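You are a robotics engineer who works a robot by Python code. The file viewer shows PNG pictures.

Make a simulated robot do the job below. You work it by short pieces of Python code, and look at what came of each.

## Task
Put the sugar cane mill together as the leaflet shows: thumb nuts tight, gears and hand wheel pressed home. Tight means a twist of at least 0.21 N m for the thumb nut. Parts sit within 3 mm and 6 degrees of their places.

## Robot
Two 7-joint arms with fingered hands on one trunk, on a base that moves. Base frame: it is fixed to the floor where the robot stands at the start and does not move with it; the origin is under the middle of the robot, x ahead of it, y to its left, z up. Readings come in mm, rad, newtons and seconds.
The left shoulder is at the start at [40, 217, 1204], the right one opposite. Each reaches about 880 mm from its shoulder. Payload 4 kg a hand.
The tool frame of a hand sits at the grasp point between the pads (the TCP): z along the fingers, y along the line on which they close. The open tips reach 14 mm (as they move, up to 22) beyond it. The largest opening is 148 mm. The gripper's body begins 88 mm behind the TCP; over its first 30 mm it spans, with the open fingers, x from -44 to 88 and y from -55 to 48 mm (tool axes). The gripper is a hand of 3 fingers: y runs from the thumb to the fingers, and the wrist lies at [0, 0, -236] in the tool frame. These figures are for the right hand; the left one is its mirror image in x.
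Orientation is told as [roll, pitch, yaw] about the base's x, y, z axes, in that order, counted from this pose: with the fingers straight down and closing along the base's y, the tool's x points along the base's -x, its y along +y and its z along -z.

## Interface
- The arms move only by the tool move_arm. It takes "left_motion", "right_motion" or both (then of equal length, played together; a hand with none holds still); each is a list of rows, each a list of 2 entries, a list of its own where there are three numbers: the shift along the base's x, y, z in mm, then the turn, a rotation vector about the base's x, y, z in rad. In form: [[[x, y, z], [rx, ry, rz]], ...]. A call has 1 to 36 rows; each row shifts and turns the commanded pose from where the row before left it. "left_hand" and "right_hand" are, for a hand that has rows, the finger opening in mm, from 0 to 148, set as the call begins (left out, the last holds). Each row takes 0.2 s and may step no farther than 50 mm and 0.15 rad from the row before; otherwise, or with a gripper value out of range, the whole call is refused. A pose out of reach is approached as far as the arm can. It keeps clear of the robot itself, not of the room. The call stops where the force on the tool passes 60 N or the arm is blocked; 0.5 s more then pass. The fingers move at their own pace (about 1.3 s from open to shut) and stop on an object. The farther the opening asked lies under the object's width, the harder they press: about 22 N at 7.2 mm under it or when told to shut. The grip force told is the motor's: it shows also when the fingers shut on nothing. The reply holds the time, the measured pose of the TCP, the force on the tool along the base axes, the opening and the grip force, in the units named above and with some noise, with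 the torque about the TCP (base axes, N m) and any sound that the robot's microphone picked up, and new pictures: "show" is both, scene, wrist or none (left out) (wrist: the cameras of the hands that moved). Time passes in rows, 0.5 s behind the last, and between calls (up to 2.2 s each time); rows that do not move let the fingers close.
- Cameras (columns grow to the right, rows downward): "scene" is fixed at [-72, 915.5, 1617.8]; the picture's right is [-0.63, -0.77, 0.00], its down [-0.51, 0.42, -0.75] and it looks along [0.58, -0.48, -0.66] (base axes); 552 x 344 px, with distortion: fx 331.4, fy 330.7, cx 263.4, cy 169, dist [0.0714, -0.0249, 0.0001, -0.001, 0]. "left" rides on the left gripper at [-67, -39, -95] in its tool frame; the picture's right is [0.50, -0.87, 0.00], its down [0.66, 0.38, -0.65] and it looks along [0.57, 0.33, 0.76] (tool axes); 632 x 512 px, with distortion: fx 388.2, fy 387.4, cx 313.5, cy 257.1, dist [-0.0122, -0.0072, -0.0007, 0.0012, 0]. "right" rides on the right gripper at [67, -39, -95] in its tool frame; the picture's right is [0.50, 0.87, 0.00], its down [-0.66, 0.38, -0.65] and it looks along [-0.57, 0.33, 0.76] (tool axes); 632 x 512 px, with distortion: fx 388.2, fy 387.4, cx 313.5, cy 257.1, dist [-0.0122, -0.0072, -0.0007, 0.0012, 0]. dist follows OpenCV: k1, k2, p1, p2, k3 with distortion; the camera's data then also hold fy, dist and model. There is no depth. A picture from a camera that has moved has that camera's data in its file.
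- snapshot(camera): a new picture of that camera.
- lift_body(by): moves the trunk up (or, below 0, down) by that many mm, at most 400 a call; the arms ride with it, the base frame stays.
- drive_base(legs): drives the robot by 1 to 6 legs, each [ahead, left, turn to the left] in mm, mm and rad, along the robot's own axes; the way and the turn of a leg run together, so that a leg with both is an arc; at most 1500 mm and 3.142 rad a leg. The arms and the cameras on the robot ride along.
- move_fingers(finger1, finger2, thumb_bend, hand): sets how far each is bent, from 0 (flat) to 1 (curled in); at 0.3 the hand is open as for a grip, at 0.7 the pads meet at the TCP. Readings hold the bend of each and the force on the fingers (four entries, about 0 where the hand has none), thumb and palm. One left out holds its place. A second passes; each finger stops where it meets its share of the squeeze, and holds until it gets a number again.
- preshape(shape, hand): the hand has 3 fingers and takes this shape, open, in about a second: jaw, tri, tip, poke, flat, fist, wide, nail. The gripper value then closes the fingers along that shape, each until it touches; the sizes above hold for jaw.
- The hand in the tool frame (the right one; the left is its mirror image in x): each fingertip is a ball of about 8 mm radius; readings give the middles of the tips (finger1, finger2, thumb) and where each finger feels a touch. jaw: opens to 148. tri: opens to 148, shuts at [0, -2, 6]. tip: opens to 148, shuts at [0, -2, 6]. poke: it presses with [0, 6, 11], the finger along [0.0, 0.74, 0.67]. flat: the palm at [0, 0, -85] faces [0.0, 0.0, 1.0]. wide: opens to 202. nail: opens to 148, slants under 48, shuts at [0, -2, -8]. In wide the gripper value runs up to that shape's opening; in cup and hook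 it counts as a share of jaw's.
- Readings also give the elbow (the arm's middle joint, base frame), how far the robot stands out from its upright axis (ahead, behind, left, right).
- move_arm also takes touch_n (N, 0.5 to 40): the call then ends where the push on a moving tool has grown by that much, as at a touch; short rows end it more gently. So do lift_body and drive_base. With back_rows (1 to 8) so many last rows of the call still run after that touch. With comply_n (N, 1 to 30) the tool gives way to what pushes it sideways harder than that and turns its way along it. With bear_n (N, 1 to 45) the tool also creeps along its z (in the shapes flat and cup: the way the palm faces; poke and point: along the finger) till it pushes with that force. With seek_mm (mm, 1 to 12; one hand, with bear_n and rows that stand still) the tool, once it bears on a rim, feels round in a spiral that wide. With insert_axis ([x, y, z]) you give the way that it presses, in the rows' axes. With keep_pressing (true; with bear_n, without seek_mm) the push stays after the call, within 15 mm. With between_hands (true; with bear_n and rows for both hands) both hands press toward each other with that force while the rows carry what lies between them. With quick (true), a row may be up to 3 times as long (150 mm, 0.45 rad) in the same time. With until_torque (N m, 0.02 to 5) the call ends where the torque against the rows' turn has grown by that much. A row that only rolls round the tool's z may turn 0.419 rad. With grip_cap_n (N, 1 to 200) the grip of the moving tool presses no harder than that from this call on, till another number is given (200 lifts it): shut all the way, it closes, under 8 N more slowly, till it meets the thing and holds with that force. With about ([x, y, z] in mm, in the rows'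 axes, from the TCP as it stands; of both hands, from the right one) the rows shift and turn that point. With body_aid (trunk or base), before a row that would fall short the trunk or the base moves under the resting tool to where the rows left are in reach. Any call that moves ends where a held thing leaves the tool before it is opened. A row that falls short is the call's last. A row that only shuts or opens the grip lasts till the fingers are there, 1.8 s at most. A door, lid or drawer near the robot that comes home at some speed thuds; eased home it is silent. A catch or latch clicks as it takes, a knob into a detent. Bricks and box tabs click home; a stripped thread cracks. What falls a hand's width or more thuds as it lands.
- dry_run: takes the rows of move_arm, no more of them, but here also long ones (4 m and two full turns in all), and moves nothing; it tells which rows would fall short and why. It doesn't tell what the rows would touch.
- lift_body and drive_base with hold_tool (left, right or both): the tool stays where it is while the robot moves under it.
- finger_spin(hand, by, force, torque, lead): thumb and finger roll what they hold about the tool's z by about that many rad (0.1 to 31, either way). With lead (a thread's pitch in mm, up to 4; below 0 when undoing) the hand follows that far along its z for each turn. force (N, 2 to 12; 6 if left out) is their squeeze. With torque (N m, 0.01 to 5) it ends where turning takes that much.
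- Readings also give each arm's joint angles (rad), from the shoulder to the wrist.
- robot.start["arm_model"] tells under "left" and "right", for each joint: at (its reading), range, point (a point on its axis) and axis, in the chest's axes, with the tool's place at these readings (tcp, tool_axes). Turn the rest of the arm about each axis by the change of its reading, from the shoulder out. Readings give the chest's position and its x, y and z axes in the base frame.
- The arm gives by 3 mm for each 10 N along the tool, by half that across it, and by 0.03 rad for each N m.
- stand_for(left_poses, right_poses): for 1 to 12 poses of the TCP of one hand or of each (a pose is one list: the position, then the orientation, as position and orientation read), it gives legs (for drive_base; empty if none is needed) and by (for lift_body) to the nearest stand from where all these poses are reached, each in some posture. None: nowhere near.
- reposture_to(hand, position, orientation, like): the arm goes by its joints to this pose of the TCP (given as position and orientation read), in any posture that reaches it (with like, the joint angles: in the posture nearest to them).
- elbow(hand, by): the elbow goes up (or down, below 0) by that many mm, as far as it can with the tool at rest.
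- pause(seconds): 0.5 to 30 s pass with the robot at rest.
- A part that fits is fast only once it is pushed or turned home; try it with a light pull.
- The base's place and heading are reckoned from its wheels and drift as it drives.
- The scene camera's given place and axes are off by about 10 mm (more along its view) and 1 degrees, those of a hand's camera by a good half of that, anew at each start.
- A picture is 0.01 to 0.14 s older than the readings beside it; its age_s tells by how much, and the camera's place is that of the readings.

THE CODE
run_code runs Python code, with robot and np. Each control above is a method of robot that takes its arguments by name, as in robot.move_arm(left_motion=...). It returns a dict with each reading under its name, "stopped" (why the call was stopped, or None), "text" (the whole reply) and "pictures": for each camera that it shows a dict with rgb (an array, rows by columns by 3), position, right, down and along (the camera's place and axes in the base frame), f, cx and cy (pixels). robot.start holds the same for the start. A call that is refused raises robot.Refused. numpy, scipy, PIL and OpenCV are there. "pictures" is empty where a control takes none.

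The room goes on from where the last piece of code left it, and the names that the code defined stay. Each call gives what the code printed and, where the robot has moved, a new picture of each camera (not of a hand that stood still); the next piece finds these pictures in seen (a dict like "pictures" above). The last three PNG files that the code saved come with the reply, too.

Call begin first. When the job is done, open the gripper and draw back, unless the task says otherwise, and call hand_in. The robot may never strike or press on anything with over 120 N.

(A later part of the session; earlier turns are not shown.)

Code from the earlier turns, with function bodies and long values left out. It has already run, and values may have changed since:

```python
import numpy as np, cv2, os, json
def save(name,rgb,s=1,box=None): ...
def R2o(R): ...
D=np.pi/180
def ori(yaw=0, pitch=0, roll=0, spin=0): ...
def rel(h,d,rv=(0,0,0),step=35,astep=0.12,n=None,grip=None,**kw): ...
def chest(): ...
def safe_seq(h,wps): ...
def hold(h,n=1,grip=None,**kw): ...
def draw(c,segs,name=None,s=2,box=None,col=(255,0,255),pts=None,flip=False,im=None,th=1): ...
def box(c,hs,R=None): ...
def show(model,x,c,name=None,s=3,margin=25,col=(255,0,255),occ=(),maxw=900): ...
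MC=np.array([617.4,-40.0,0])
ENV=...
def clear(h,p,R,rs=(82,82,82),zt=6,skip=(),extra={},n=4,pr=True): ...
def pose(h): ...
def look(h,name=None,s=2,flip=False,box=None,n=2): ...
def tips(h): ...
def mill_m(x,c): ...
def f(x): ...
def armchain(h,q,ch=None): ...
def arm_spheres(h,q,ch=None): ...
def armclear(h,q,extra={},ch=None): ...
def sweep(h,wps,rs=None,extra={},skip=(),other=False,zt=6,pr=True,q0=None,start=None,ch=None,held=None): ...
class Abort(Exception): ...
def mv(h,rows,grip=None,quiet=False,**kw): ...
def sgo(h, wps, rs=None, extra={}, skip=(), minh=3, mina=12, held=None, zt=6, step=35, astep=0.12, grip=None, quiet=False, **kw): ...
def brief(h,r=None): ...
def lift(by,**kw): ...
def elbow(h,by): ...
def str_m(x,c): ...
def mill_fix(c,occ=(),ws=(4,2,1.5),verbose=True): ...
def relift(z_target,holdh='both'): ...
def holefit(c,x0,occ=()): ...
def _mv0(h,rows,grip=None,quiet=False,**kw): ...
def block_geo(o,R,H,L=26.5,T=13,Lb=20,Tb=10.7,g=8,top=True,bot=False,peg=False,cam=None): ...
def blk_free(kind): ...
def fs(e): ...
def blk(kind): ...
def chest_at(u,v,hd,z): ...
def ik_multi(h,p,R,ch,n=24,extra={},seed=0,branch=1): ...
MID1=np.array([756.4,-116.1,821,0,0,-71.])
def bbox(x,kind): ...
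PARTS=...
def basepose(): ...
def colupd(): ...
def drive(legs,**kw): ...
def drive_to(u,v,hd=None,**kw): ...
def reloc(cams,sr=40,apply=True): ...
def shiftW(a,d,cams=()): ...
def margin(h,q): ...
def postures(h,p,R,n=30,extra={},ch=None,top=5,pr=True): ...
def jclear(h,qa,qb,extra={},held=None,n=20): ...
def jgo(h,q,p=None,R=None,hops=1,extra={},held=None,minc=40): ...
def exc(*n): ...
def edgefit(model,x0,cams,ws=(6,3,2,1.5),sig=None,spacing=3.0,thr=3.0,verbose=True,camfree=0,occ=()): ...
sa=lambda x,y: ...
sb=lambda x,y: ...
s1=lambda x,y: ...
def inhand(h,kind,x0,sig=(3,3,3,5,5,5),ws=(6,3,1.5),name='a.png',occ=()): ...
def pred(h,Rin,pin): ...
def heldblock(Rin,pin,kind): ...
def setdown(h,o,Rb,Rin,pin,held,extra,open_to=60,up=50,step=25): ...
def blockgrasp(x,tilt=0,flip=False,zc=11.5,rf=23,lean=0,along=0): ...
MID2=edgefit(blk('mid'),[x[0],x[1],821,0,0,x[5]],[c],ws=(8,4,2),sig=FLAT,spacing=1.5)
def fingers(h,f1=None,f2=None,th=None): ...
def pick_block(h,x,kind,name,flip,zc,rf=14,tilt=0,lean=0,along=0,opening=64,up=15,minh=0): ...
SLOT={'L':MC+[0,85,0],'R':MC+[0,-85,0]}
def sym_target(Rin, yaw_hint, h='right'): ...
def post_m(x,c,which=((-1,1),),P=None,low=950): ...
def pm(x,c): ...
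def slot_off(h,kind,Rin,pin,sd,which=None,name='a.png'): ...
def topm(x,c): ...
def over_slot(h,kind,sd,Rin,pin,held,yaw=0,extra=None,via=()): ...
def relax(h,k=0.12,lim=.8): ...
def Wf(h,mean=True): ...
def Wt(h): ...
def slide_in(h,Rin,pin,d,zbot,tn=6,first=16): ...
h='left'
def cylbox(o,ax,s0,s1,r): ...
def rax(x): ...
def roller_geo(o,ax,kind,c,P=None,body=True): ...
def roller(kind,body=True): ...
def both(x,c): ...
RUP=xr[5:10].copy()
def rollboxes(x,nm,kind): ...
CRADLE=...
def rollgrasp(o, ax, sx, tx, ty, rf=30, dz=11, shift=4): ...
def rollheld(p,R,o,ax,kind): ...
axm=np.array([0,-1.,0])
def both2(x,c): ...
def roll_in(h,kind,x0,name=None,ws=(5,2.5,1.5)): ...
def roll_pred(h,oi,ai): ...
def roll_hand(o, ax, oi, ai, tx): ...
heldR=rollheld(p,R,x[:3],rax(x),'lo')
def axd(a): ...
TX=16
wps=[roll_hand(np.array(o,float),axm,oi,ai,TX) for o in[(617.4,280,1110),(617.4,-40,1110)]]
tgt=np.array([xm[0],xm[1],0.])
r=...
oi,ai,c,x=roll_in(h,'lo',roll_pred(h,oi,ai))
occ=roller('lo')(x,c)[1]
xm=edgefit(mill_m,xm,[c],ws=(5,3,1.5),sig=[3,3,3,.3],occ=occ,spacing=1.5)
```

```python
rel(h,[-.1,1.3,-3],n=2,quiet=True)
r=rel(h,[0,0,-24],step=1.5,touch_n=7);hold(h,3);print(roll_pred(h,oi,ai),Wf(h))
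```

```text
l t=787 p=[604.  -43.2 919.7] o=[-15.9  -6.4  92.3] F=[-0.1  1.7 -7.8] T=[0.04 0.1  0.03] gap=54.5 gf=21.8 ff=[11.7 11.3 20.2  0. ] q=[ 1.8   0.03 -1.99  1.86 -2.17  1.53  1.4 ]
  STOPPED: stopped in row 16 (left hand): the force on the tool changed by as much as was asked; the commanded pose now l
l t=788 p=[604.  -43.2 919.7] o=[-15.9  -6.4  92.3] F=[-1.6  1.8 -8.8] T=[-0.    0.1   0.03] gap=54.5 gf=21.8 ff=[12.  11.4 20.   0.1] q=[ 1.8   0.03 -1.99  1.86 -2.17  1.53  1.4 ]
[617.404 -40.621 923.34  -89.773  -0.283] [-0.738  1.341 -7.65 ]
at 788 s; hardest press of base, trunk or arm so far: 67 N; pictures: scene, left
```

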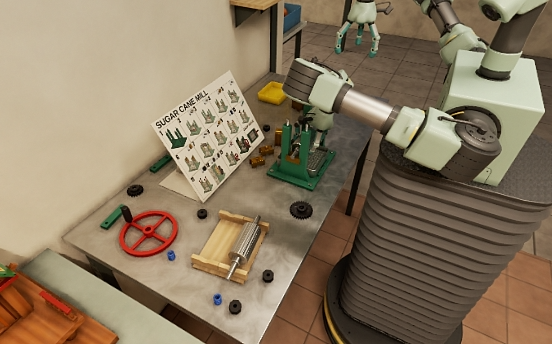

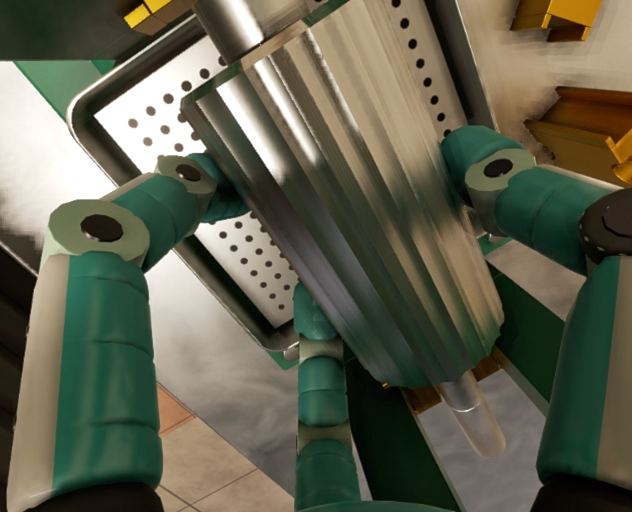

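```python
rel(h,[0,0,-2.5],n=2,quiet=True);hold(h,3);
fingers(h,.50,.50,.435);brief(h)
p,R=pose(h)
r=rel(h,-R[:,2]*12,step=3,touch_n=5)
r=rel(h,[0,0,30],step=5,touch_n=5)
if not r['stopped']: r=sgo(h,[(pose(h)[0]+[0,0,150],None)],step=12,extra=PARTS)
```

```text
l t=789 p=[604.  -43.2 917.2] o=[-16.2  -6.3  92.3] F=[ 0.  -0.2 -1.2] T=[-0.02  0.04  0.  ] gap=54.2 gf=21.0 ff=[11.1  9.7 20.9  0. ] q=[ 1.8   0.03 -1.99  1.86 -2.17  1.53  1.4 ]
  tips r [46.1 45.3 58.3] z [6.5 5.9 5.9] bend [0.5, 0.5, 0.44] {}
l t=790 p=[604.  -43.2 917.2] o=[-16.2  -6.3  92.3] F=[-0.5 -0.6 -1.3] T=[-0.01  0.   -0.01] gap=75.0 gf=0.0 ff=[0.1 0.  0.  0. ] q=[ 1.79  0.03 -2.    1.86 -2.18  1.52  1.4 ]
l t=792 p=[600.8 -44.7 928.7] o=[-16.2  -6.3  92.3] F=[0.1 0.2 0.4] T=[-0.03  0.02  0.02] gap=74.5 gf=0.0 ff=[0.  0.  0.1 0. ] q=[ 1.82  0.03 -1.98  1.87 -2.16  1.54  1.4 ]
l t=794 p=[600.7 -44.7 959.3] o=[-16.2  -6.3  92.3] F=[ 0.  -0.4  0.6] T=[-0.01  0.01  0.03] gap=74.5 gf=0.0 ff=[0.  0.1 0.  0. ] q=[ 1.87  0.04 -1.94  1.88 -2.1   1.57  1.36]
l t=797 p=[ 600.7  -44.6 1109.3] o=[-16.2  -6.3  92.3] F=[ 0.1  0.3 -0.2] T=[0.01 0.01 0.  ] gap=74.5 gf=0.0 ff=[0. 0. 0. 0.] q=[ 2.14  0.09 -1.78  1.78 -1.85  1.73  1.08]
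at 797 s; hardest press of base, trunk or arm so far: 67 N; pictures: scene, left
```

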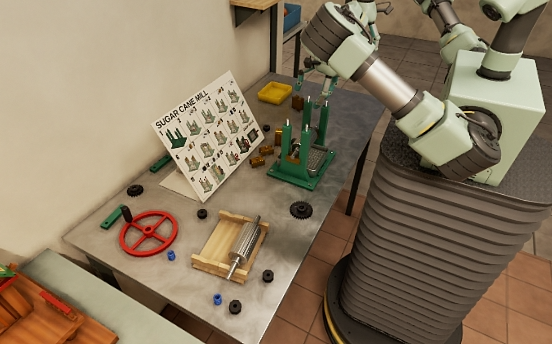

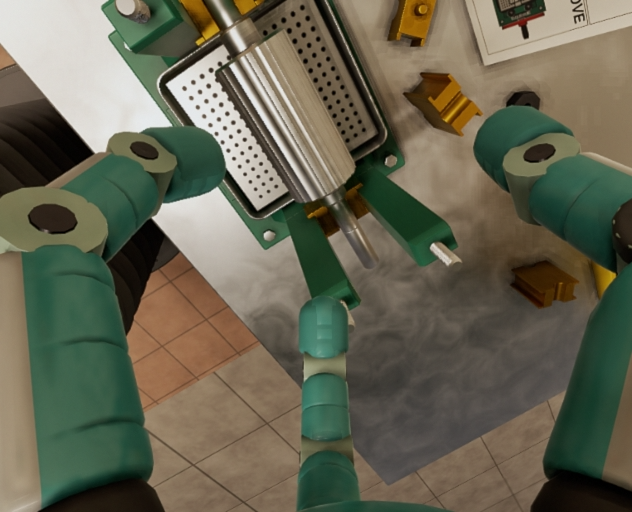

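```python
c=look(h);x0=np.array([617.4,-40,924,-90,0]);occ=roller('lo')(x0,c)[1]
dm=mill_fix(c,occ=occ)
x=edgefit(roller('lo'),x0,[c],ws=(4,2,1.5),sig=[3,3,3,2,2],spacing=2,occ=mill_m([*MC,0],c)[1])
draw(c,roller('lo')(x,c)[0],'a.png',s=4,box=(160,0,420,290))
ENV.update(rollboxes(np.array([617.4,-40,924,-90,0]),'rlo','lo'))
sgo(h,[([580,150,1160],ori(120)),([540,330,1150],ori(170))],grip=148,extra=PARTS)
```

```text
fit [616.23 -41.04  -0.94  -0.09] n/med px [(259, 0.3)]
fit [618.1  -39.79 927.43 -89.97  -0.04] n/med px [(304, 0.32)]
l t=800 p=[ 540.   330.4 1149.8] o=[  0.2   0.  169.9] F=[ 0.1 -0.2  0.8] T=[ 0.    0.01 -0.01] gap=147.6 gf=0.0 ff=[0. 0. 0. 0.] q=[ 2.39  1.07 -2.02  1.92 -1.85  2.12  1.43]
at 800 s; hardest press of base, trunk or arm so far: 67 N; pictures: scene, left, a.png
```

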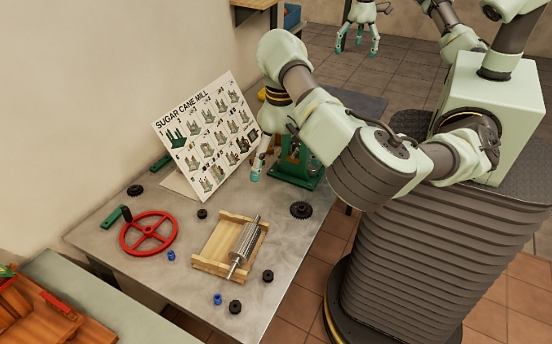

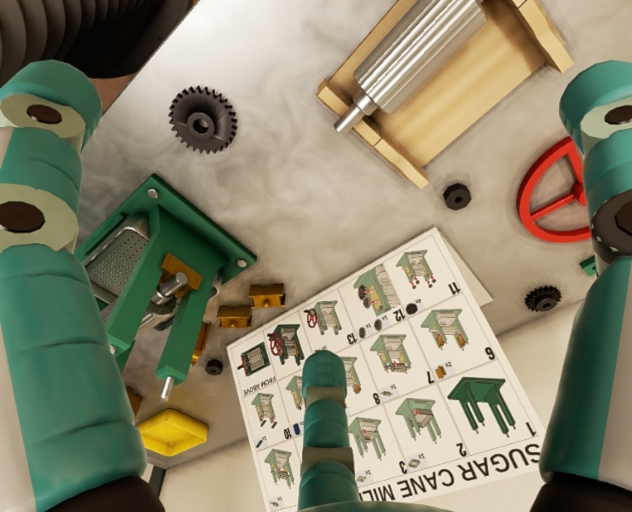

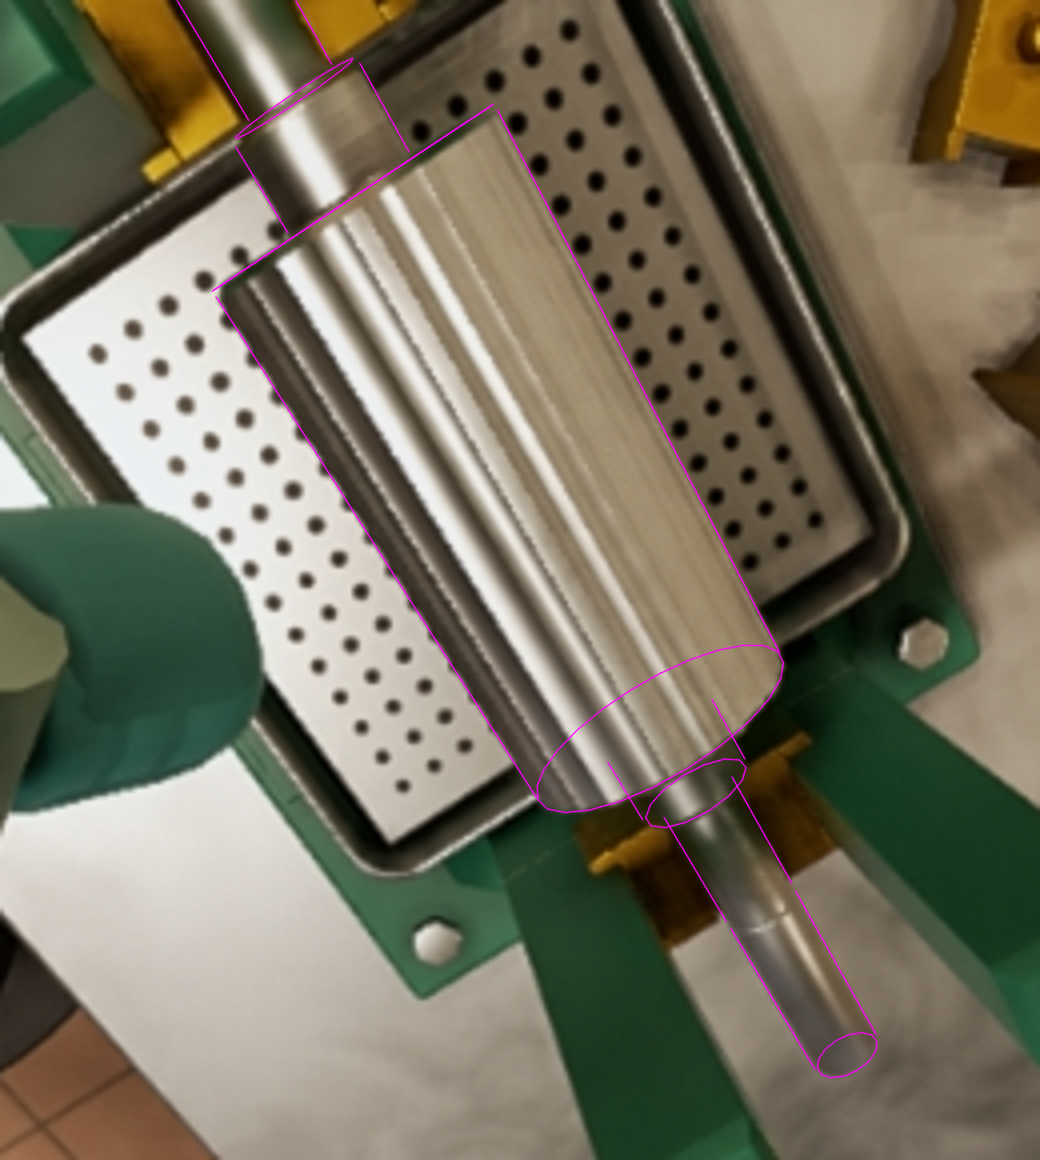

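```python
c=look(h);save('a.png',c['rgb'][::-1,::-1],8,(632-230,512-330,632-130,512-230))
print(MID1,MID2)
for X,nm in((MID1,'mid1'),(MID2,'mid2')):
  for fl in(False,True):
    for tilt in(0,):
        p,R,rs=blockgrasp(X,tilt,fl,40,14);print(nm,fl,p.round(),(R2o(R)/D).round());clear('right',p,R,(40,40,40),extra=exc(nm))
```

```text
[ 756.4 -116.1  821.     0.     0.   -71. ] [ 799.816 -400.062  821.       0.       0.     -20.49 ]
mid1 False [ 770. -111.  867.] [  0.   0. -71.]
[(15.5, 'top1', 'f1'), (22.0, 'tray', 'th'), (27.4, 'plate', 'th'), (28.8, 'nut4', 'f2')]
mid1 True [ 743. -121.  867.] [  0.   0. 109.]
[(1.2, 'tray', 'f2'), (18.0, 'plate', 'f2'), (31.5, 'table', 'f1'), (32.9, 'post1-1', 'palm')]
mid2 False [ 805. -387.  867.] [  0.   0. -20.]
[(27.4, 'yellow', 'f2'), (31.5, 'table', 'f1'), (140.5, 'shelf', 'wrist'), (147.2, 'brk1b', 'wrist')]
mid2 True [ 795. -414.  867.] [  0.   0. 160.]
[(31.5, 'table', 'f1'), (51.7, 'yellow', 'f1'), (148.0, 'shelf', 'wrist'), (156.5, 'brk1b', 'wrist')]
at 800 s; hardest press of base, trunk or arm so far: 67 N; pictures: a.png
```

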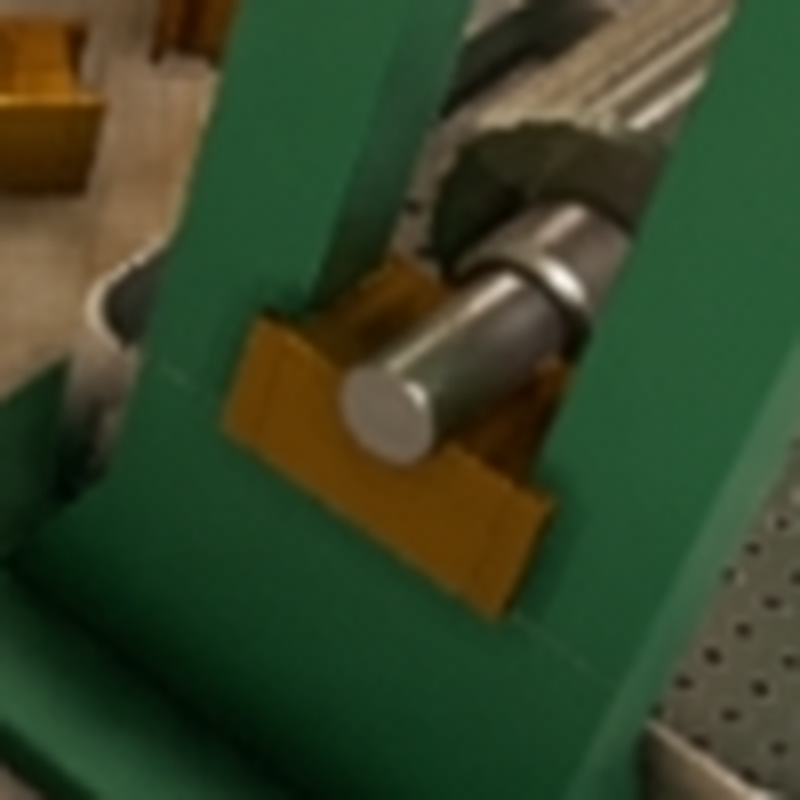

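```python
lift(80,hold_tool='both');colupd();h='right'
p,R,rs=blockgrasp(MID1,0,True,45,14);clear(h,p,R,(36,36,36),extra=exc('mid1'))
w=[([700,-250,1150],ori(60)),(p+[0,0,230],R),(p+[0,0,40],R),(p,R)]
sweep(h,w,rs=(36,36,36),extra=exc('mid1'),other=True);print(safe_seq(h,w))
```

```text
chest [ 156.  -28. 1277.] [-447.0, 59.0] None
[(5.3, 'tray', 'f2'), (23.6, 'plate', 'f2'), (32.9, 'post1-1', 'palm'), (34.1, 'foot-1', 'f2')]
  hand (119.0, 'stud1-1', 'f2', 1.0) arm (226.2, 'shelf', 22) other 464 
  hand (64.3, 'stud1-1', 'f2', 0.86) arm (225.1, 'shelf', 22) other 355 
  hand (31.8, 'tray', 'f2', 1.0) arm (62.4, 'stud1-1', 22) other 351 
  hand (5.3, 'tray', 'f2', 1.0) arm (38.5, 'stud1-1', 22) other 351 
every row is in reach
at 802 s; hardest press of base, trunk or arm so far: 67 N; pictures: scene
```

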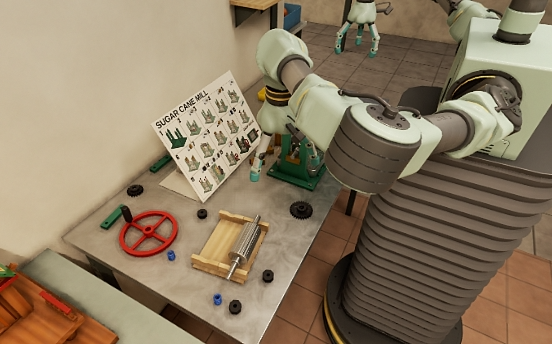

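```python
sgo(h,w[:2],grip=56,quiet=True,extra=PARTS)
Rin,pin_=pick_block(h,MID1,'mid','mid1',True,45,opening=56)
held=heldblock(Rin,pin_,'mid')
```

```text
fit [ 756.22 -115.96  821.      0.      0.    -70.7 ] n/med px [(226, 0.34)]
r t=818 p=[ 742.1 -120.8  886.8] o=[  0.1   0.1 109. ] F=[-0.1  0.1 -5.1] T=[-0.04  0.05  0.05] gap=28.1 gf=21.8 ff=[ 0.   0.  19.6  0.1] q=[ 1.43  0.3  -1.83  1.17 -2.01  1.47  0.17]
  tips r [ 8.4  6.3 32.7] z [3.6 3.8 4.6] bend [0.71, 0.71, 0.56] {'right_touch': [None, None, [-0.1, -28.4, 4.6]]}
fit [ 754.37 -116.36  836.83   -1.2     0.25  -70.65] n/med px [(281, 0.21)]
at 818 s; hardest press of base, trunk or arm so far: 67 N; pictures: scene, right, a.png
```

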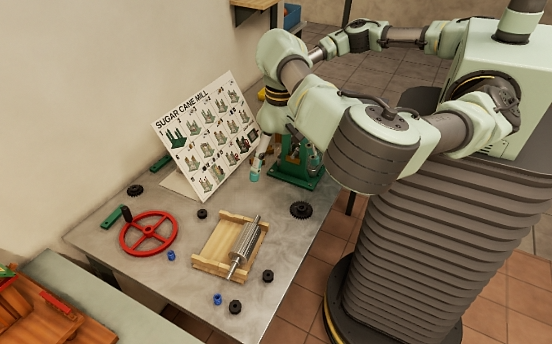

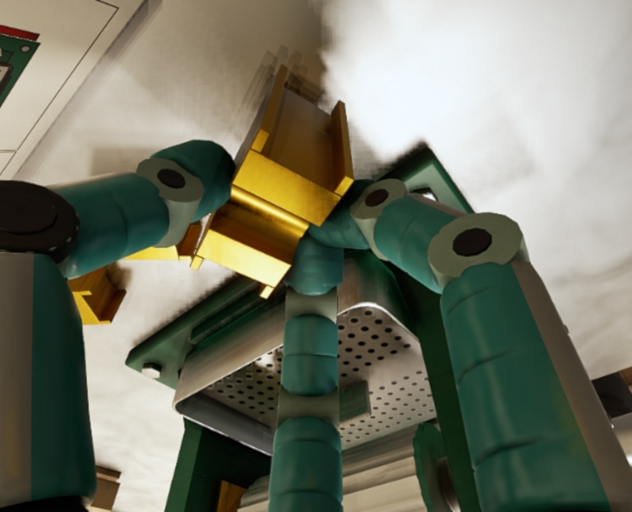

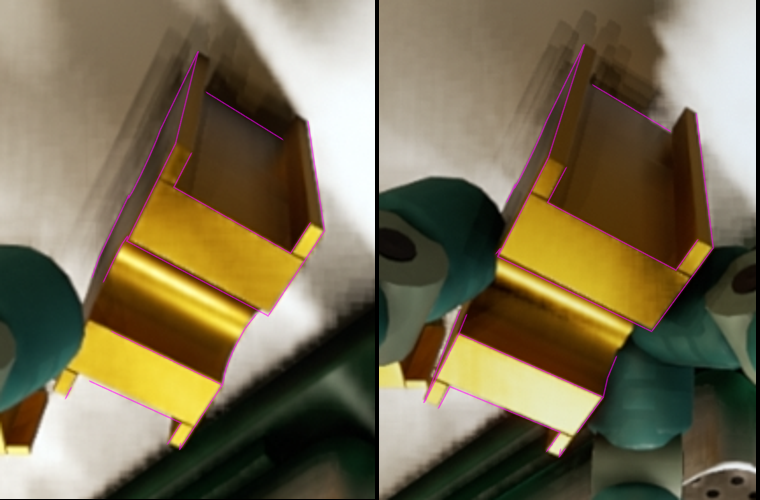

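```python
Rin,pin_,held=over_slot(h,'mid','L',Rin,pin_,held)
d,x,xp,c=slot_off(h,'mid',Rin,pin_,'L')
```

```text
fit [ 618.76   46.68 1082.38   -0.45    0.9  -179.74] n/med px [(276, 0.24)]
fit [ 618.09   45.82 1041.92   -0.13    0.21 -180.06] n/med px [(274, 0.26)]
fit [617.85 -39.24  -1.59   0.03] n/med px [(234, 0.28)]
offset [-0.23 -0.06] height over post 8.5 ang [  -0.1    0.2 -180.1]
at 831 s; hardest press of base, trunk or arm so far: 67 N; pictures: scene, right, a.png
```

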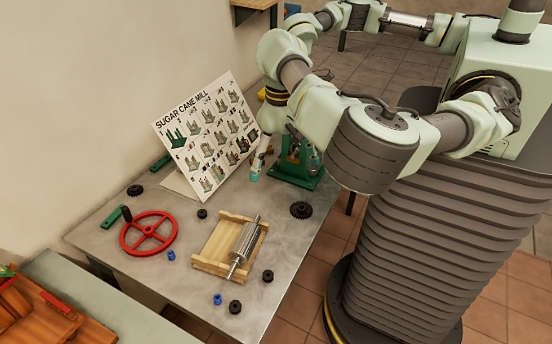

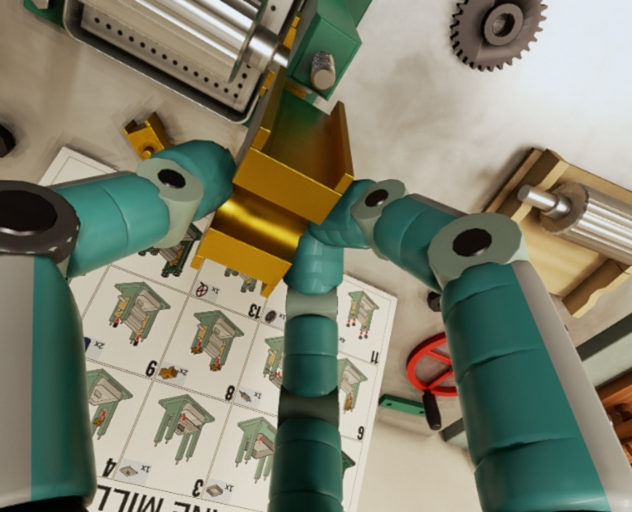

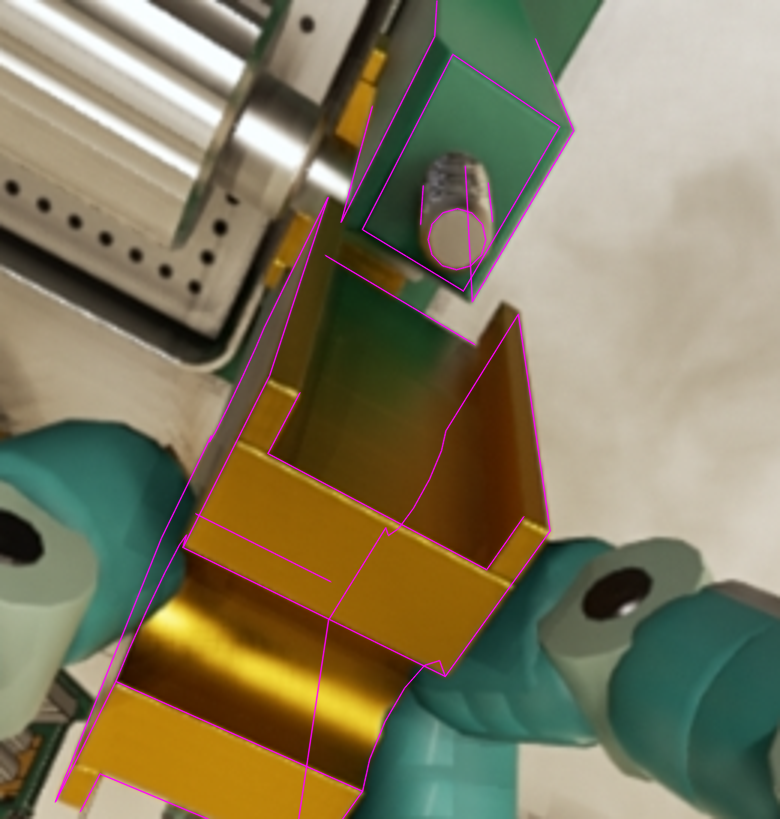

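```python
p,R=pose(h);sweep(h,[([p[0],p[1],978],R)],rs=(10,10,33),other=True)
zb=978-(p[2]-pred(h,Rin,pin_)[2]);print(zb)
ok=slide_in(h,Rin,pin_,[-.2,-.4],zb)
```

```text
hand (3.6, 'stud11', 'palm', 1.0) arm (94.2, 'stud11', 22) other 153 
927.8408120971958
z [ 617.6   45.  1023.3] F [ 0.2  0.2 -5.2] T [0.07 0.   0.  ]
z [ 617.5   45.1 1001.2] F [ 1.2 -0.1 -4.7] T [ 0.05 -0.04  0.04]
z [617.6  45.2 979.1] F [-0.1  0.5 -5.8] T [ 0.07 -0.05  0.  ]
z [617.6  45.5 957.1] F [ 1.4 -0.3 -4.8] T [ 0.06 -0.01  0.01]
z [618.1  45.5 934.6] F [ 1.2  0.1 -5. ] T [0.08 0.01 0.05]
z [618.1  45.4 927.3] F [ 0.4  0.  -5. ] T [ 0.06  0.02 -0.03]
at 847 s; hardest press of base, trunk or arm so far: 67 N; pictures: scene, right
```

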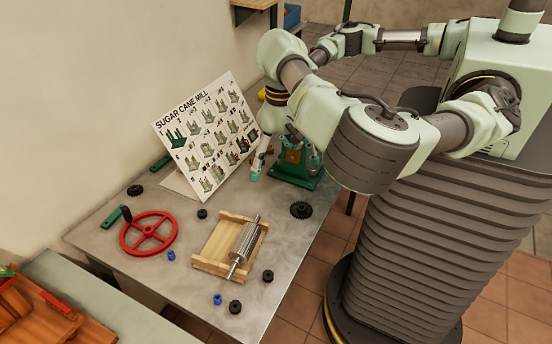

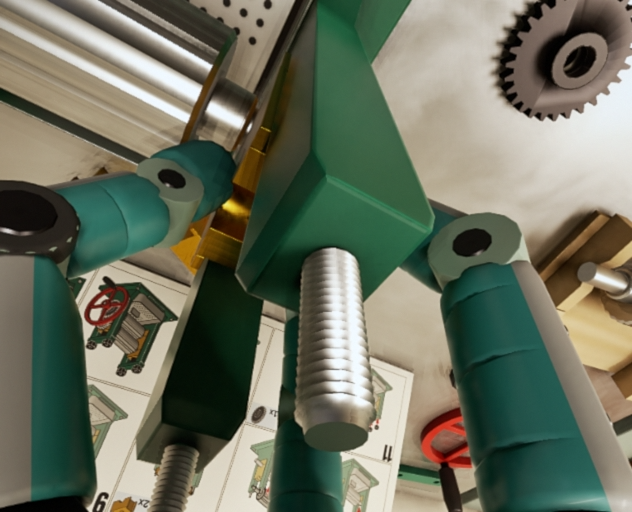

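```python
cstud2=look(h)
r=rel(h,[0,0,-2.5],step=1.2,touch_n=3);print(pred(h,Rin,pin_))
r=hold(h,3,42)
r=rel(h,[0,0,40],step=8,touch_n=8,quiet=True)
r=rel(h,[0,0,80],step=15,touch_n=8,quiet=True)
p,R,rs=blockgrasp(MID2,0,False,45,14)
sgo(h,[([640,-20,1130],ori(0))],grip=64,quiet=True,extra=PARTS)
c=look(h);dm=mill_fix(c)
x=edgefit(blk('mid'),[617.4,45,925,0,0,0],[c],ws=(4,2,1.5),sig=[1,1,10,1,1,1],occ=mill_m([*MC,0],c)[1],spacing=1.2)
show(blk('mid'),x,c,'b.png',s=4)
sgo(h,[([700,-300,1130],ori(-10)),(p+[0,0,120],R)],quiet=True,extra=PARTS)
Rin,pin_=pick_block(h,MID2,'mid','mid2',False,45,opening=60)
held=heldblock(Rin,pin_,'mid')
```

```text
r t=848 p=[618.6  59.4 974.8] o=[-1.4  1.2 -0.4] F=[-0.7 -0.6 -2.9] T=[ 0.02 -0.04  0.01] gap=28.0 gf=22.5 ff=[ 0.1  0.  19.9  0.2] q=[ 1.46  0.03 -1.62  1.46 -2.24  1.84  2.47]
[ 618.011   45.22   924.639    0.015   -0.104 -179.943]
r t=851 p=[618.6  59.  974.7] o=[-1.7  1.3 -0.6] F=[ 0.1 -5.   0.7] T=[-0.06  0.05 -0.03] gap=42.6 gf=0.0 ff=[0.  0.  5.1 0.1] q=[ 1.46  0.02 -1.63  1.46 -2.24  1.85  2.47]
fit [617.8  -39.84  -1.27   0.17] n/med px [(103, 0.37)]
fit [618.94  43.78 926.75  -0.48   0.19   0.02] n/med px [(216, 0.18)]
fit [ 800.5  -399.95  821.      0.      0.    -20.15] n/med px [(236, 0.23)]
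r t=872 p=[ 805.7 -386.4  886.7] o=[ -0.2  -0.1 -20.2] F=[-0.5  0.  -4.6] T=[ 0.1  -0.05  0.  ] gap=26.5 gf=21.7 ff=[ 0.   0.  19.9  0.1] q=[ 1.33  0.5  -1.62  0.56 -2.    1.55  1.56]
  tips r [ 7.4  5.6 33.8] z [4.3 4.7 5.4] bend [0.71, 0.71, 0.56] {'right_touch': [None, None, [0.0, -29.1, 4.9]]}
fit [ 800.31 -399.97  836.87    0.54   -0.89  -19.27] n/med px [(284, 0.23)]
at 872 s; hardest press of base, trunk or arm so far: 67 N; pictures: scene, right, b.png, a.png
```

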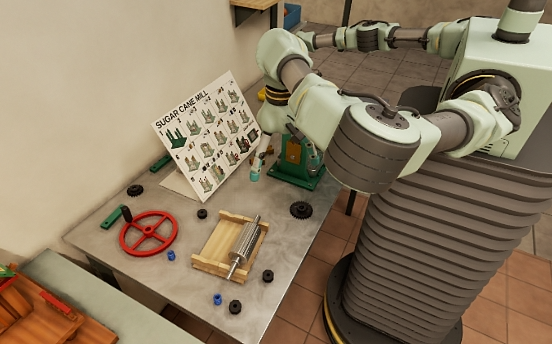

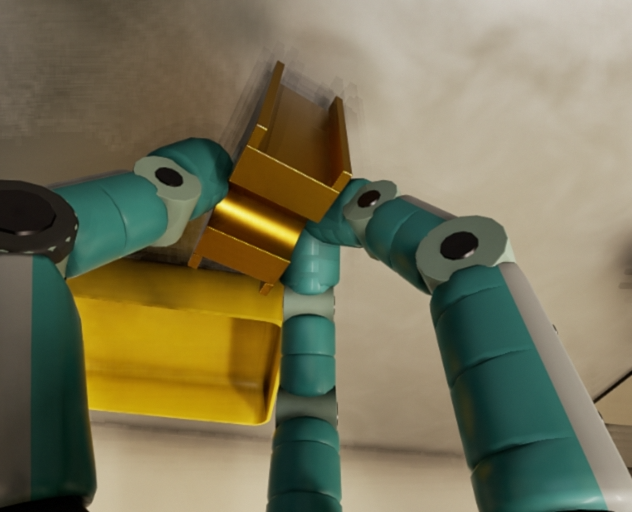

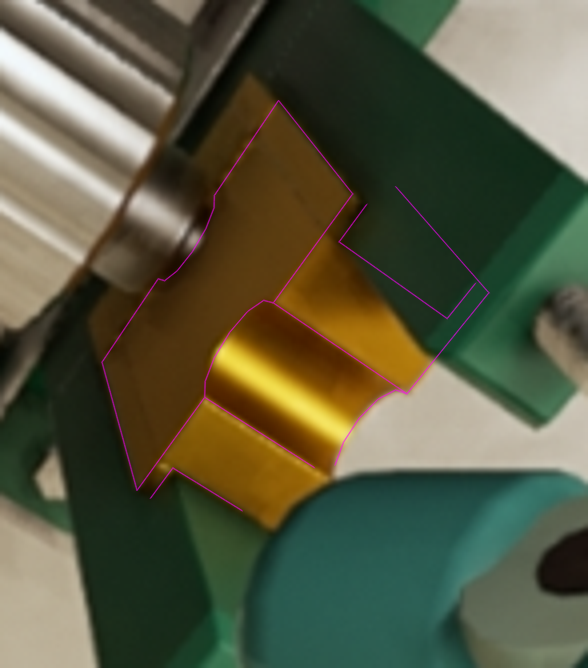

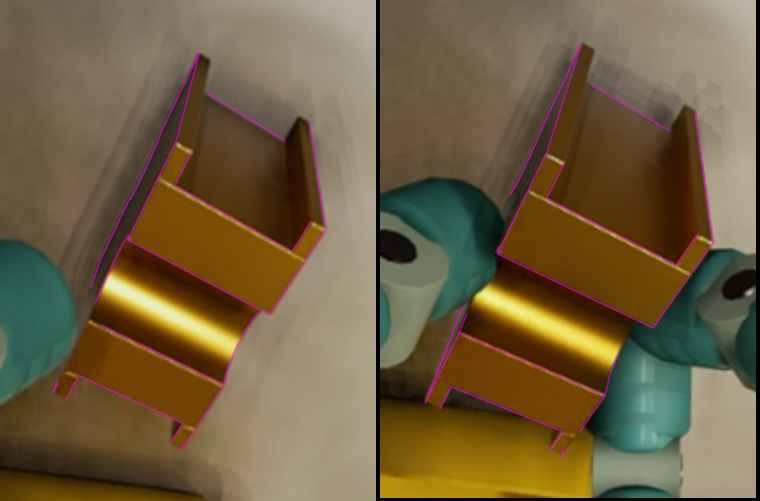

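```python
Rin,pin_,held=over_slot(h,'mid','R',Rin,pin_,held)
d,x,xp,c=slot_off(h,'mid',Rin,pin_,'R')
p,R=pose(h);sweep(h,[([p[0],p[1],975],R)],rs=(10,10,33),other=True)
```

```text
fit [ 617.64 -123.96 1081.57   -0.24   -0.25    0.18] n/med px [(283, 0.27)]
fit [ 617.95 -123.89 1042.2     0.3    -0.19    0.13] n/med px [(283, 0.29)]
fit [618.85 -40.02  -0.95  -0.03] n/med px [(228, 0.29)]
offset [ 0.9  -1.13] height over post 8.1 ang [ 0.3 -0.2  0.1]
  hand (0.5, 'stud1-1', 'palm', 1.0) arm (90.9, 'stud1-1', 22) other 321
at 881 s; hardest press of base, trunk or arm so far: 67 N; pictures: scene, right, a.png
```

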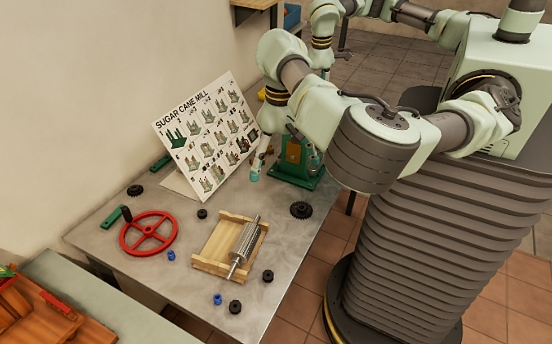

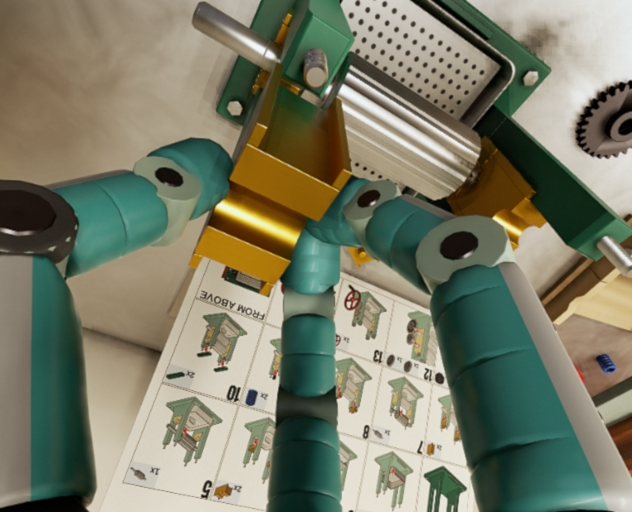

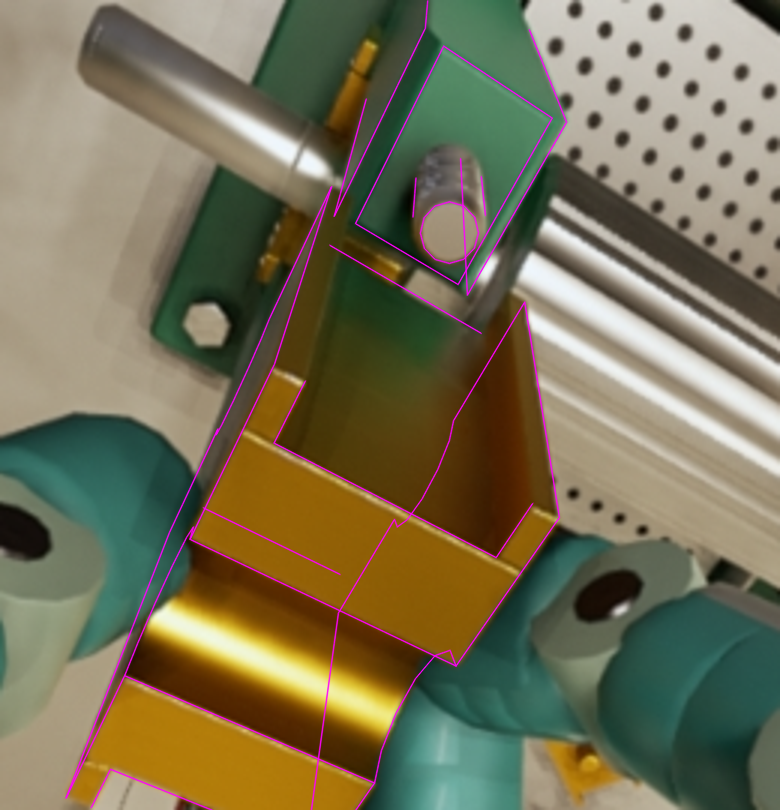

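```python
ok=slide_in(h,Rin,pin_,[.8,-1.4],927.5)
if ok:
    r=rel(h,[0,0,-2.5],step=1.2,touch_n=3);print(pred(h,Rin,pin_))
    fingers(h,.61,.61,.51);brief(h)
    r=rel(h,[0,0,40],step=8,touch_n=8,quiet=True)
    r=rel(h,[0,0,80],step=15,touch_n=8,quiet=True)
    sgo(h,[([560,-270,1100],ori(10))],grip=148,quiet=True,extra=PARTS)
    c=look(h,'a.png');dm=mill_fix(c)
    x=edgefit(blk('mid'),[617.4,-125,925,0,0,0],[c],ws=(4,2,1.5),sig=[1,1,10,1,1,1],occ=mill_m([*MC,0],c)[1],spacing=1.2)
    show(blk('mid'),x,c,'b.png',s=4)
```

```text
z [ 618.2 -125.2 1023. ] F [-0.   0.4 -4.9] T [0.09 0.01 0.02]
z [ 618.2 -125.1 1000.8] F [-0.   0.3 -5.1] T [ 0.06 -0.    0.01]
z [ 618.1 -125.   978.8] F [ 0.3 -0.2 -5. ] T [ 0.08 -0.03  0.  ]
z [ 618.1 -125.   957. ] F [-0.6  0.1 -5.2] T [ 0.14  0.03 -0.02]
z [ 618.3 -124.9  934.8] F [-0.1  2.3 -4.8] T [ 0.07 -0.02  0.02]
z [ 618.4 -124.8  927.2] F [-0.8 -0.6 -5.1] T [ 0.05  0.01 -0.02]
r t=900 p=[ 619.8 -109.9  975.3] o=[-0.6  1.3 -0.8] F=[-1.1 -1.2 -4.1] T=[ 0.02  0.02 -0.06] gap=26.0 gf=21.5 ff=[ 0.1  0.1 21.2  0. ] q=[ 1.44  0.48 -1.6   1.82 -2.27  1.84  2.38]
[ 618.549 -124.733  924.925    0.193    0.085    0.201]
  tips r [24.2 23.6 42.8] z [6.4 5.8 7.1] bend [0.61, 0.61, 0.51] {}
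r t=901 p=[ 619.8 -109.9  975.3] o=[-0.6  1.3 -0.8] F=[ 0.  -0.2 -1. ] T=[ 0.01 -0.01 -0.01] gap=44.2 gf=0.1 ff=[0.1 0.  0.  0. ] q=[ 1.44  0.48 -1.6   1.82 -2.27  1.84  2.38]
fit [617.3  -39.39  -4.47   0.01] n/med px [(280, 0.45)]
fit [ 617.81 -125.31  928.02    0.31    0.2    -0.54] n/med px [(214, 0.4)]
at 909 s; hardest press of base, trunk or arm so far: 67 N; pictures: scene, right, a.png, b.png
```

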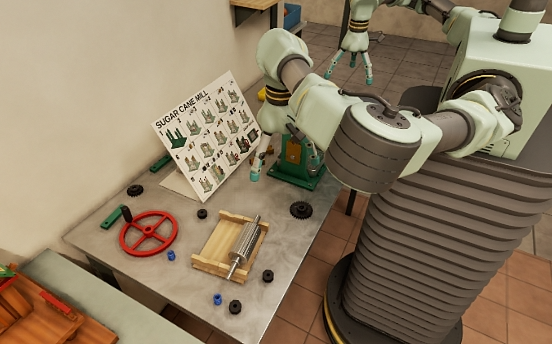

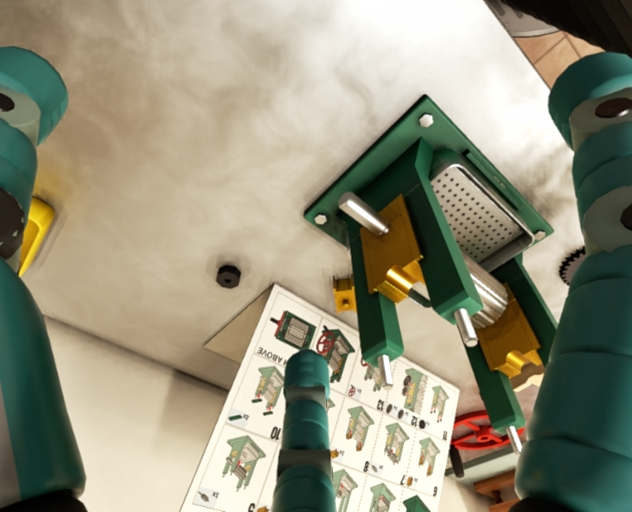

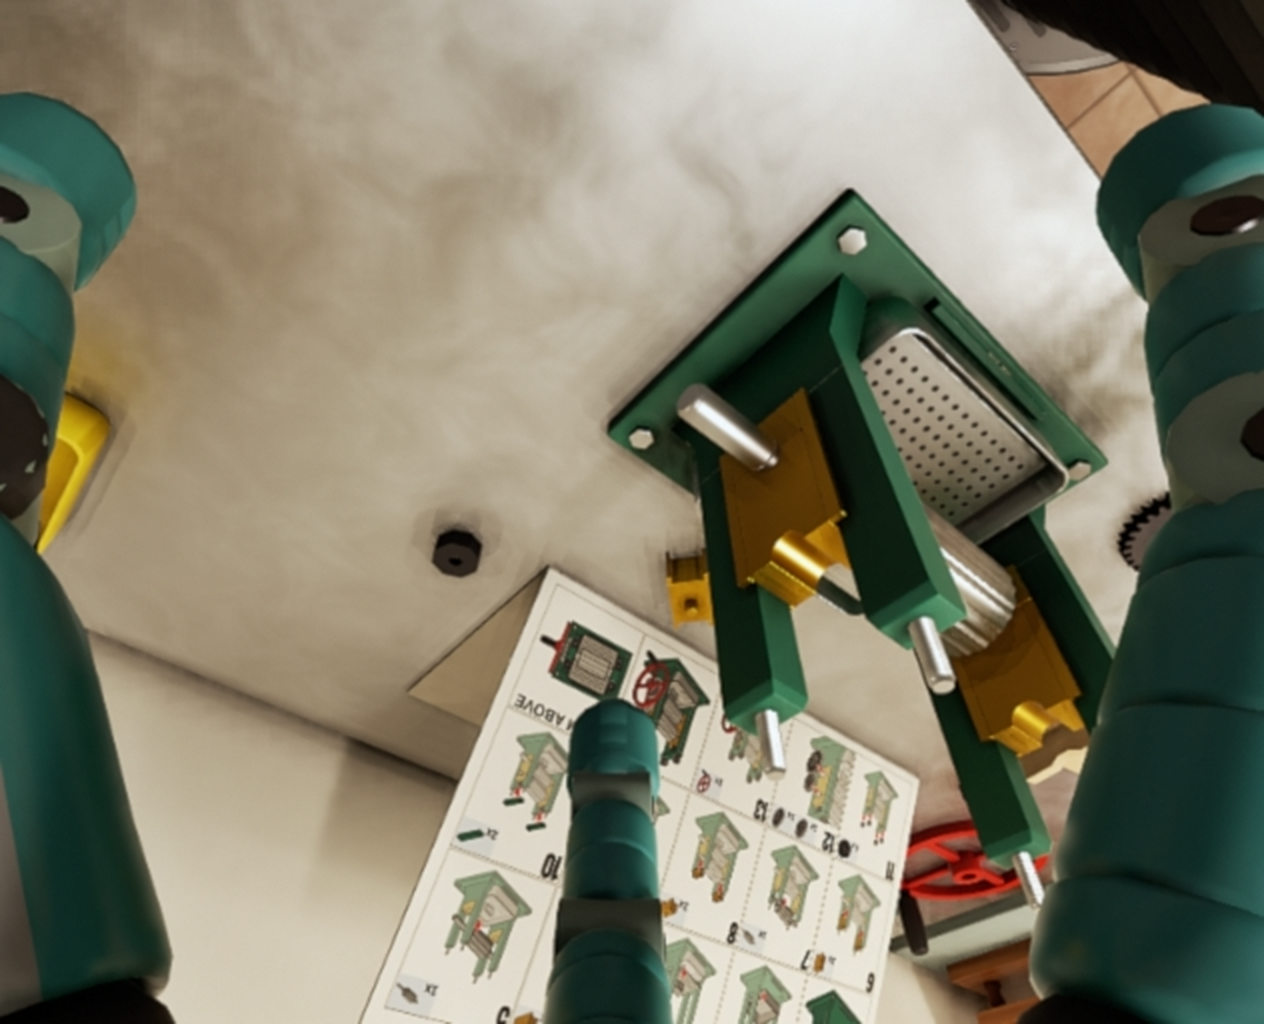

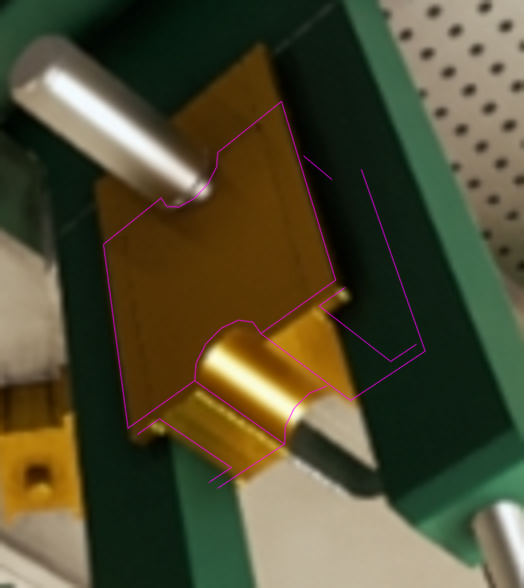

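```python
sgo('right',[([540,-330,1180],ori(10))],quiet=True)
for sd in'LR': ENV['blocks'+sd]=box([617.4,SLOT[sd][1],942],[26,13.4,41.5])
h='left';EX={k:b for k,b in PARTS.items() if not k.startswith('rup')}
c0,C0=chest()
for dz in(0,-60,-100):
  for tx in(13,20):
    ch=(c0+[0,0,dz],C0);pg,Rg,rs=rollgrasp(RUP[:3],rax(RUP),1,tx,4,33,dz=8,shift=2)
    w=[([620,400,1000],ori(-150)),(pg-Rg[:,2]*80,Rg)];sweep(h,w,rs=(49,49,58),extra=EX,ch=ch,pr=False);q0=sweep.q
    a=sweep(h,w+[(pg,Rg)],rs=(49,49,58),extra=EX,ch=ch,pr=False);print(dz,tx,a,q0.round(2),sweep.q.round(2))
    w=[([620,400,1000],ori(-280)),([620,400,1000],ori(-370)),(pg-Rg[:,2]*80,Rg),(pg,Rg)];a=sweep(h,w,rs=(49,49,58),extra=EX,ch=ch,pr=False);print('   other way',a,sweep.q.round(2))
```

```text
0 13 (0.9, 112.8, 1000000000.0) [ 1.54  0.88 -1.95  1.16 -1.77  1.65  2.98] [ 1.19  0.88 -1.57  1.14 -2.02  1.67  3.  ]
   other way (0.9, 115.2, 1000000000.0) [ 1.49  0.91 -2.07  1.29 -1.75  1.34 -3.  ]
0 20 (-3.7, 112.8, 1000000000.0) [ 1.51  0.74 -2.01  0.88 -1.71  1.81  2.76] [ 1.35  0.75 -1.96  0.93 -1.69  1.64  2.87]
   other way (-3.7, 115.2, 1000000000.0) [ 1.65  0.8  -2.44  1.23 -1.44  1.23 -3.  ]
-60 13 (0.9, 116.0, 1000000000.0) [ 1.67  0.91 -1.96  1.22 -1.81  1.79  2.96] [ 1.3   0.94 -1.57  1.25 -2.06  1.81  3.  ]
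   other way (0.9, 119.8, 1000000000.0) [ 1.66  0.96 -2.14  1.38 -1.74  1.44 -3.  ]
-60 20 (-3.7, 116.0, 1000000000.0) [ 1.63  0.78 -2.03  0.97 -1.76  1.93  2.75] [ 1.48  0.82 -1.97  1.07 -1.75  1.74  2.9 ]
   other way (-3.7, 119.8, 1000000000.0) [ 1.61  0.94 -2.07  1.35 -1.79  1.56 -3.  ]
-100 13 (0.9, 118.9, 1000000000.0) [ 1.75  0.92 -1.96  1.24 -1.84  1.89  2.93] [ 1.42  0.96 -1.64  1.3  -2.03  1.86  3.  ]
   other way (0.9, 123.7, 1000000000.0) [ 1.95  0.87 -2.55  1.43 -1.43  1.27 -3.  ]
-100 20 (-3.7, 118.9, 1000000000.0) [ 1.72  0.79 -2.03  1.   -1.8   2.02  2.73] [ 1.56  0.85 -1.97  1.13 -1.79  1.83  2.9 ]
   other way (-3.7, 123.7, 1000000000.0) [ 1.71  0.97 -2.1   1.4  -1.79  1.63 -3.  ]
at 910 s; hardest press of base, trunk or arm so far: 67 N; pictures: scene, right
```

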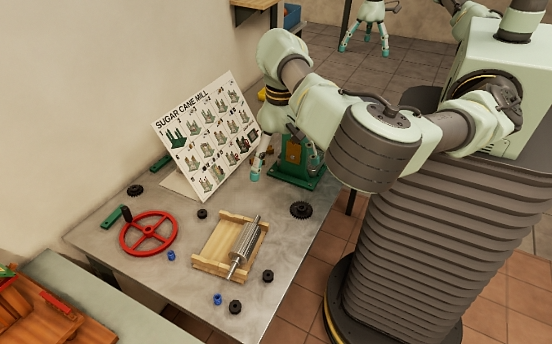

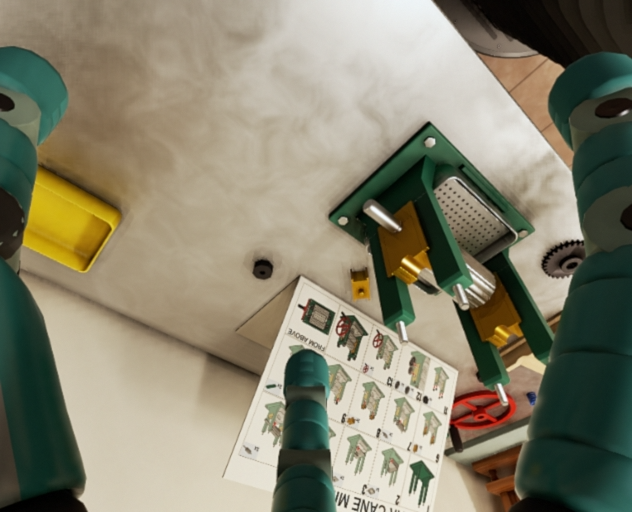

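```python
lift(-50,hold_tool='both');colupd()
pg,Rg,rs=rollgrasp(RUP[:3],rax(RUP),-1,0,0,33,dz=9,shift=1);print(pg,R2o(Rg)/D,rs)
r=sgo(h,[(pg+[0,0,70],Rg)],extra=PARTS)
fingers(h,.485,.485,.43)
c=look(h);x=edgefit(roller('up'),RUP,[c],ws=(6,3,1.5),sig=[3,3,1.5,.5,.01],spacing=2.5)
draw(c,roller('up')(x,c)[0],'a.png',s=2)
xu=x.copy();xu[2]=860.2
pg,Rg,rs=rollgrasp(xu[:3],rax(xu),-1,0,0,33,dz=9,shift=1)
r=sgo(h,[(pg+[0,0,40],Rg),(pg,Rg)],extra=EX,minh=0,step=5,touch_n=4);print(pose(h)[0]-pg)
```

```text
chest [ 156.  -28. 1227.] [-397.0, 109.0] None
[586.114 391.784 857.744] [ 0.     0.    98.618] (33, 33, np.float64(52.80050504866469))
l t=915 p=[587.2 390.7 927.4] o=[ 0.2 -0.1 98.7] F=[-0.8  0.4  0.3] T=[-0.02  0.01  0.01] gap=147.6 gf=0.1 ff=[0.  0.1 0.  0.1] q=[ 1.84  1.12 -2.17  1.8  -1.94  1.43  0.35]
  tips r [52.  51.7 62.6] z [6.4 7.3 7.2] bend [0.46, 0.46, 0.41] {}
fit [602.75 393.39 859.64  98.75   0.  ] n/med px [(127, 0.2)]
l t=920 p=[584.3 391.9 857.3] o=[ 0.2 -0.1 98.7] F=[-0.5  0.2  0.2] T=[0.02 0.03 0.02] gap=78.2 gf=0.0 ff=[0.  0.1 0.1 0.1] q=[ 1.68  1.1  -2.15  1.76 -1.97  1.28  0.42]
[-0.407  0.244  0.116]
at 920 s; hardest press of base, trunk or arm so far: 67 N; pictures: scene, left, a.png
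```

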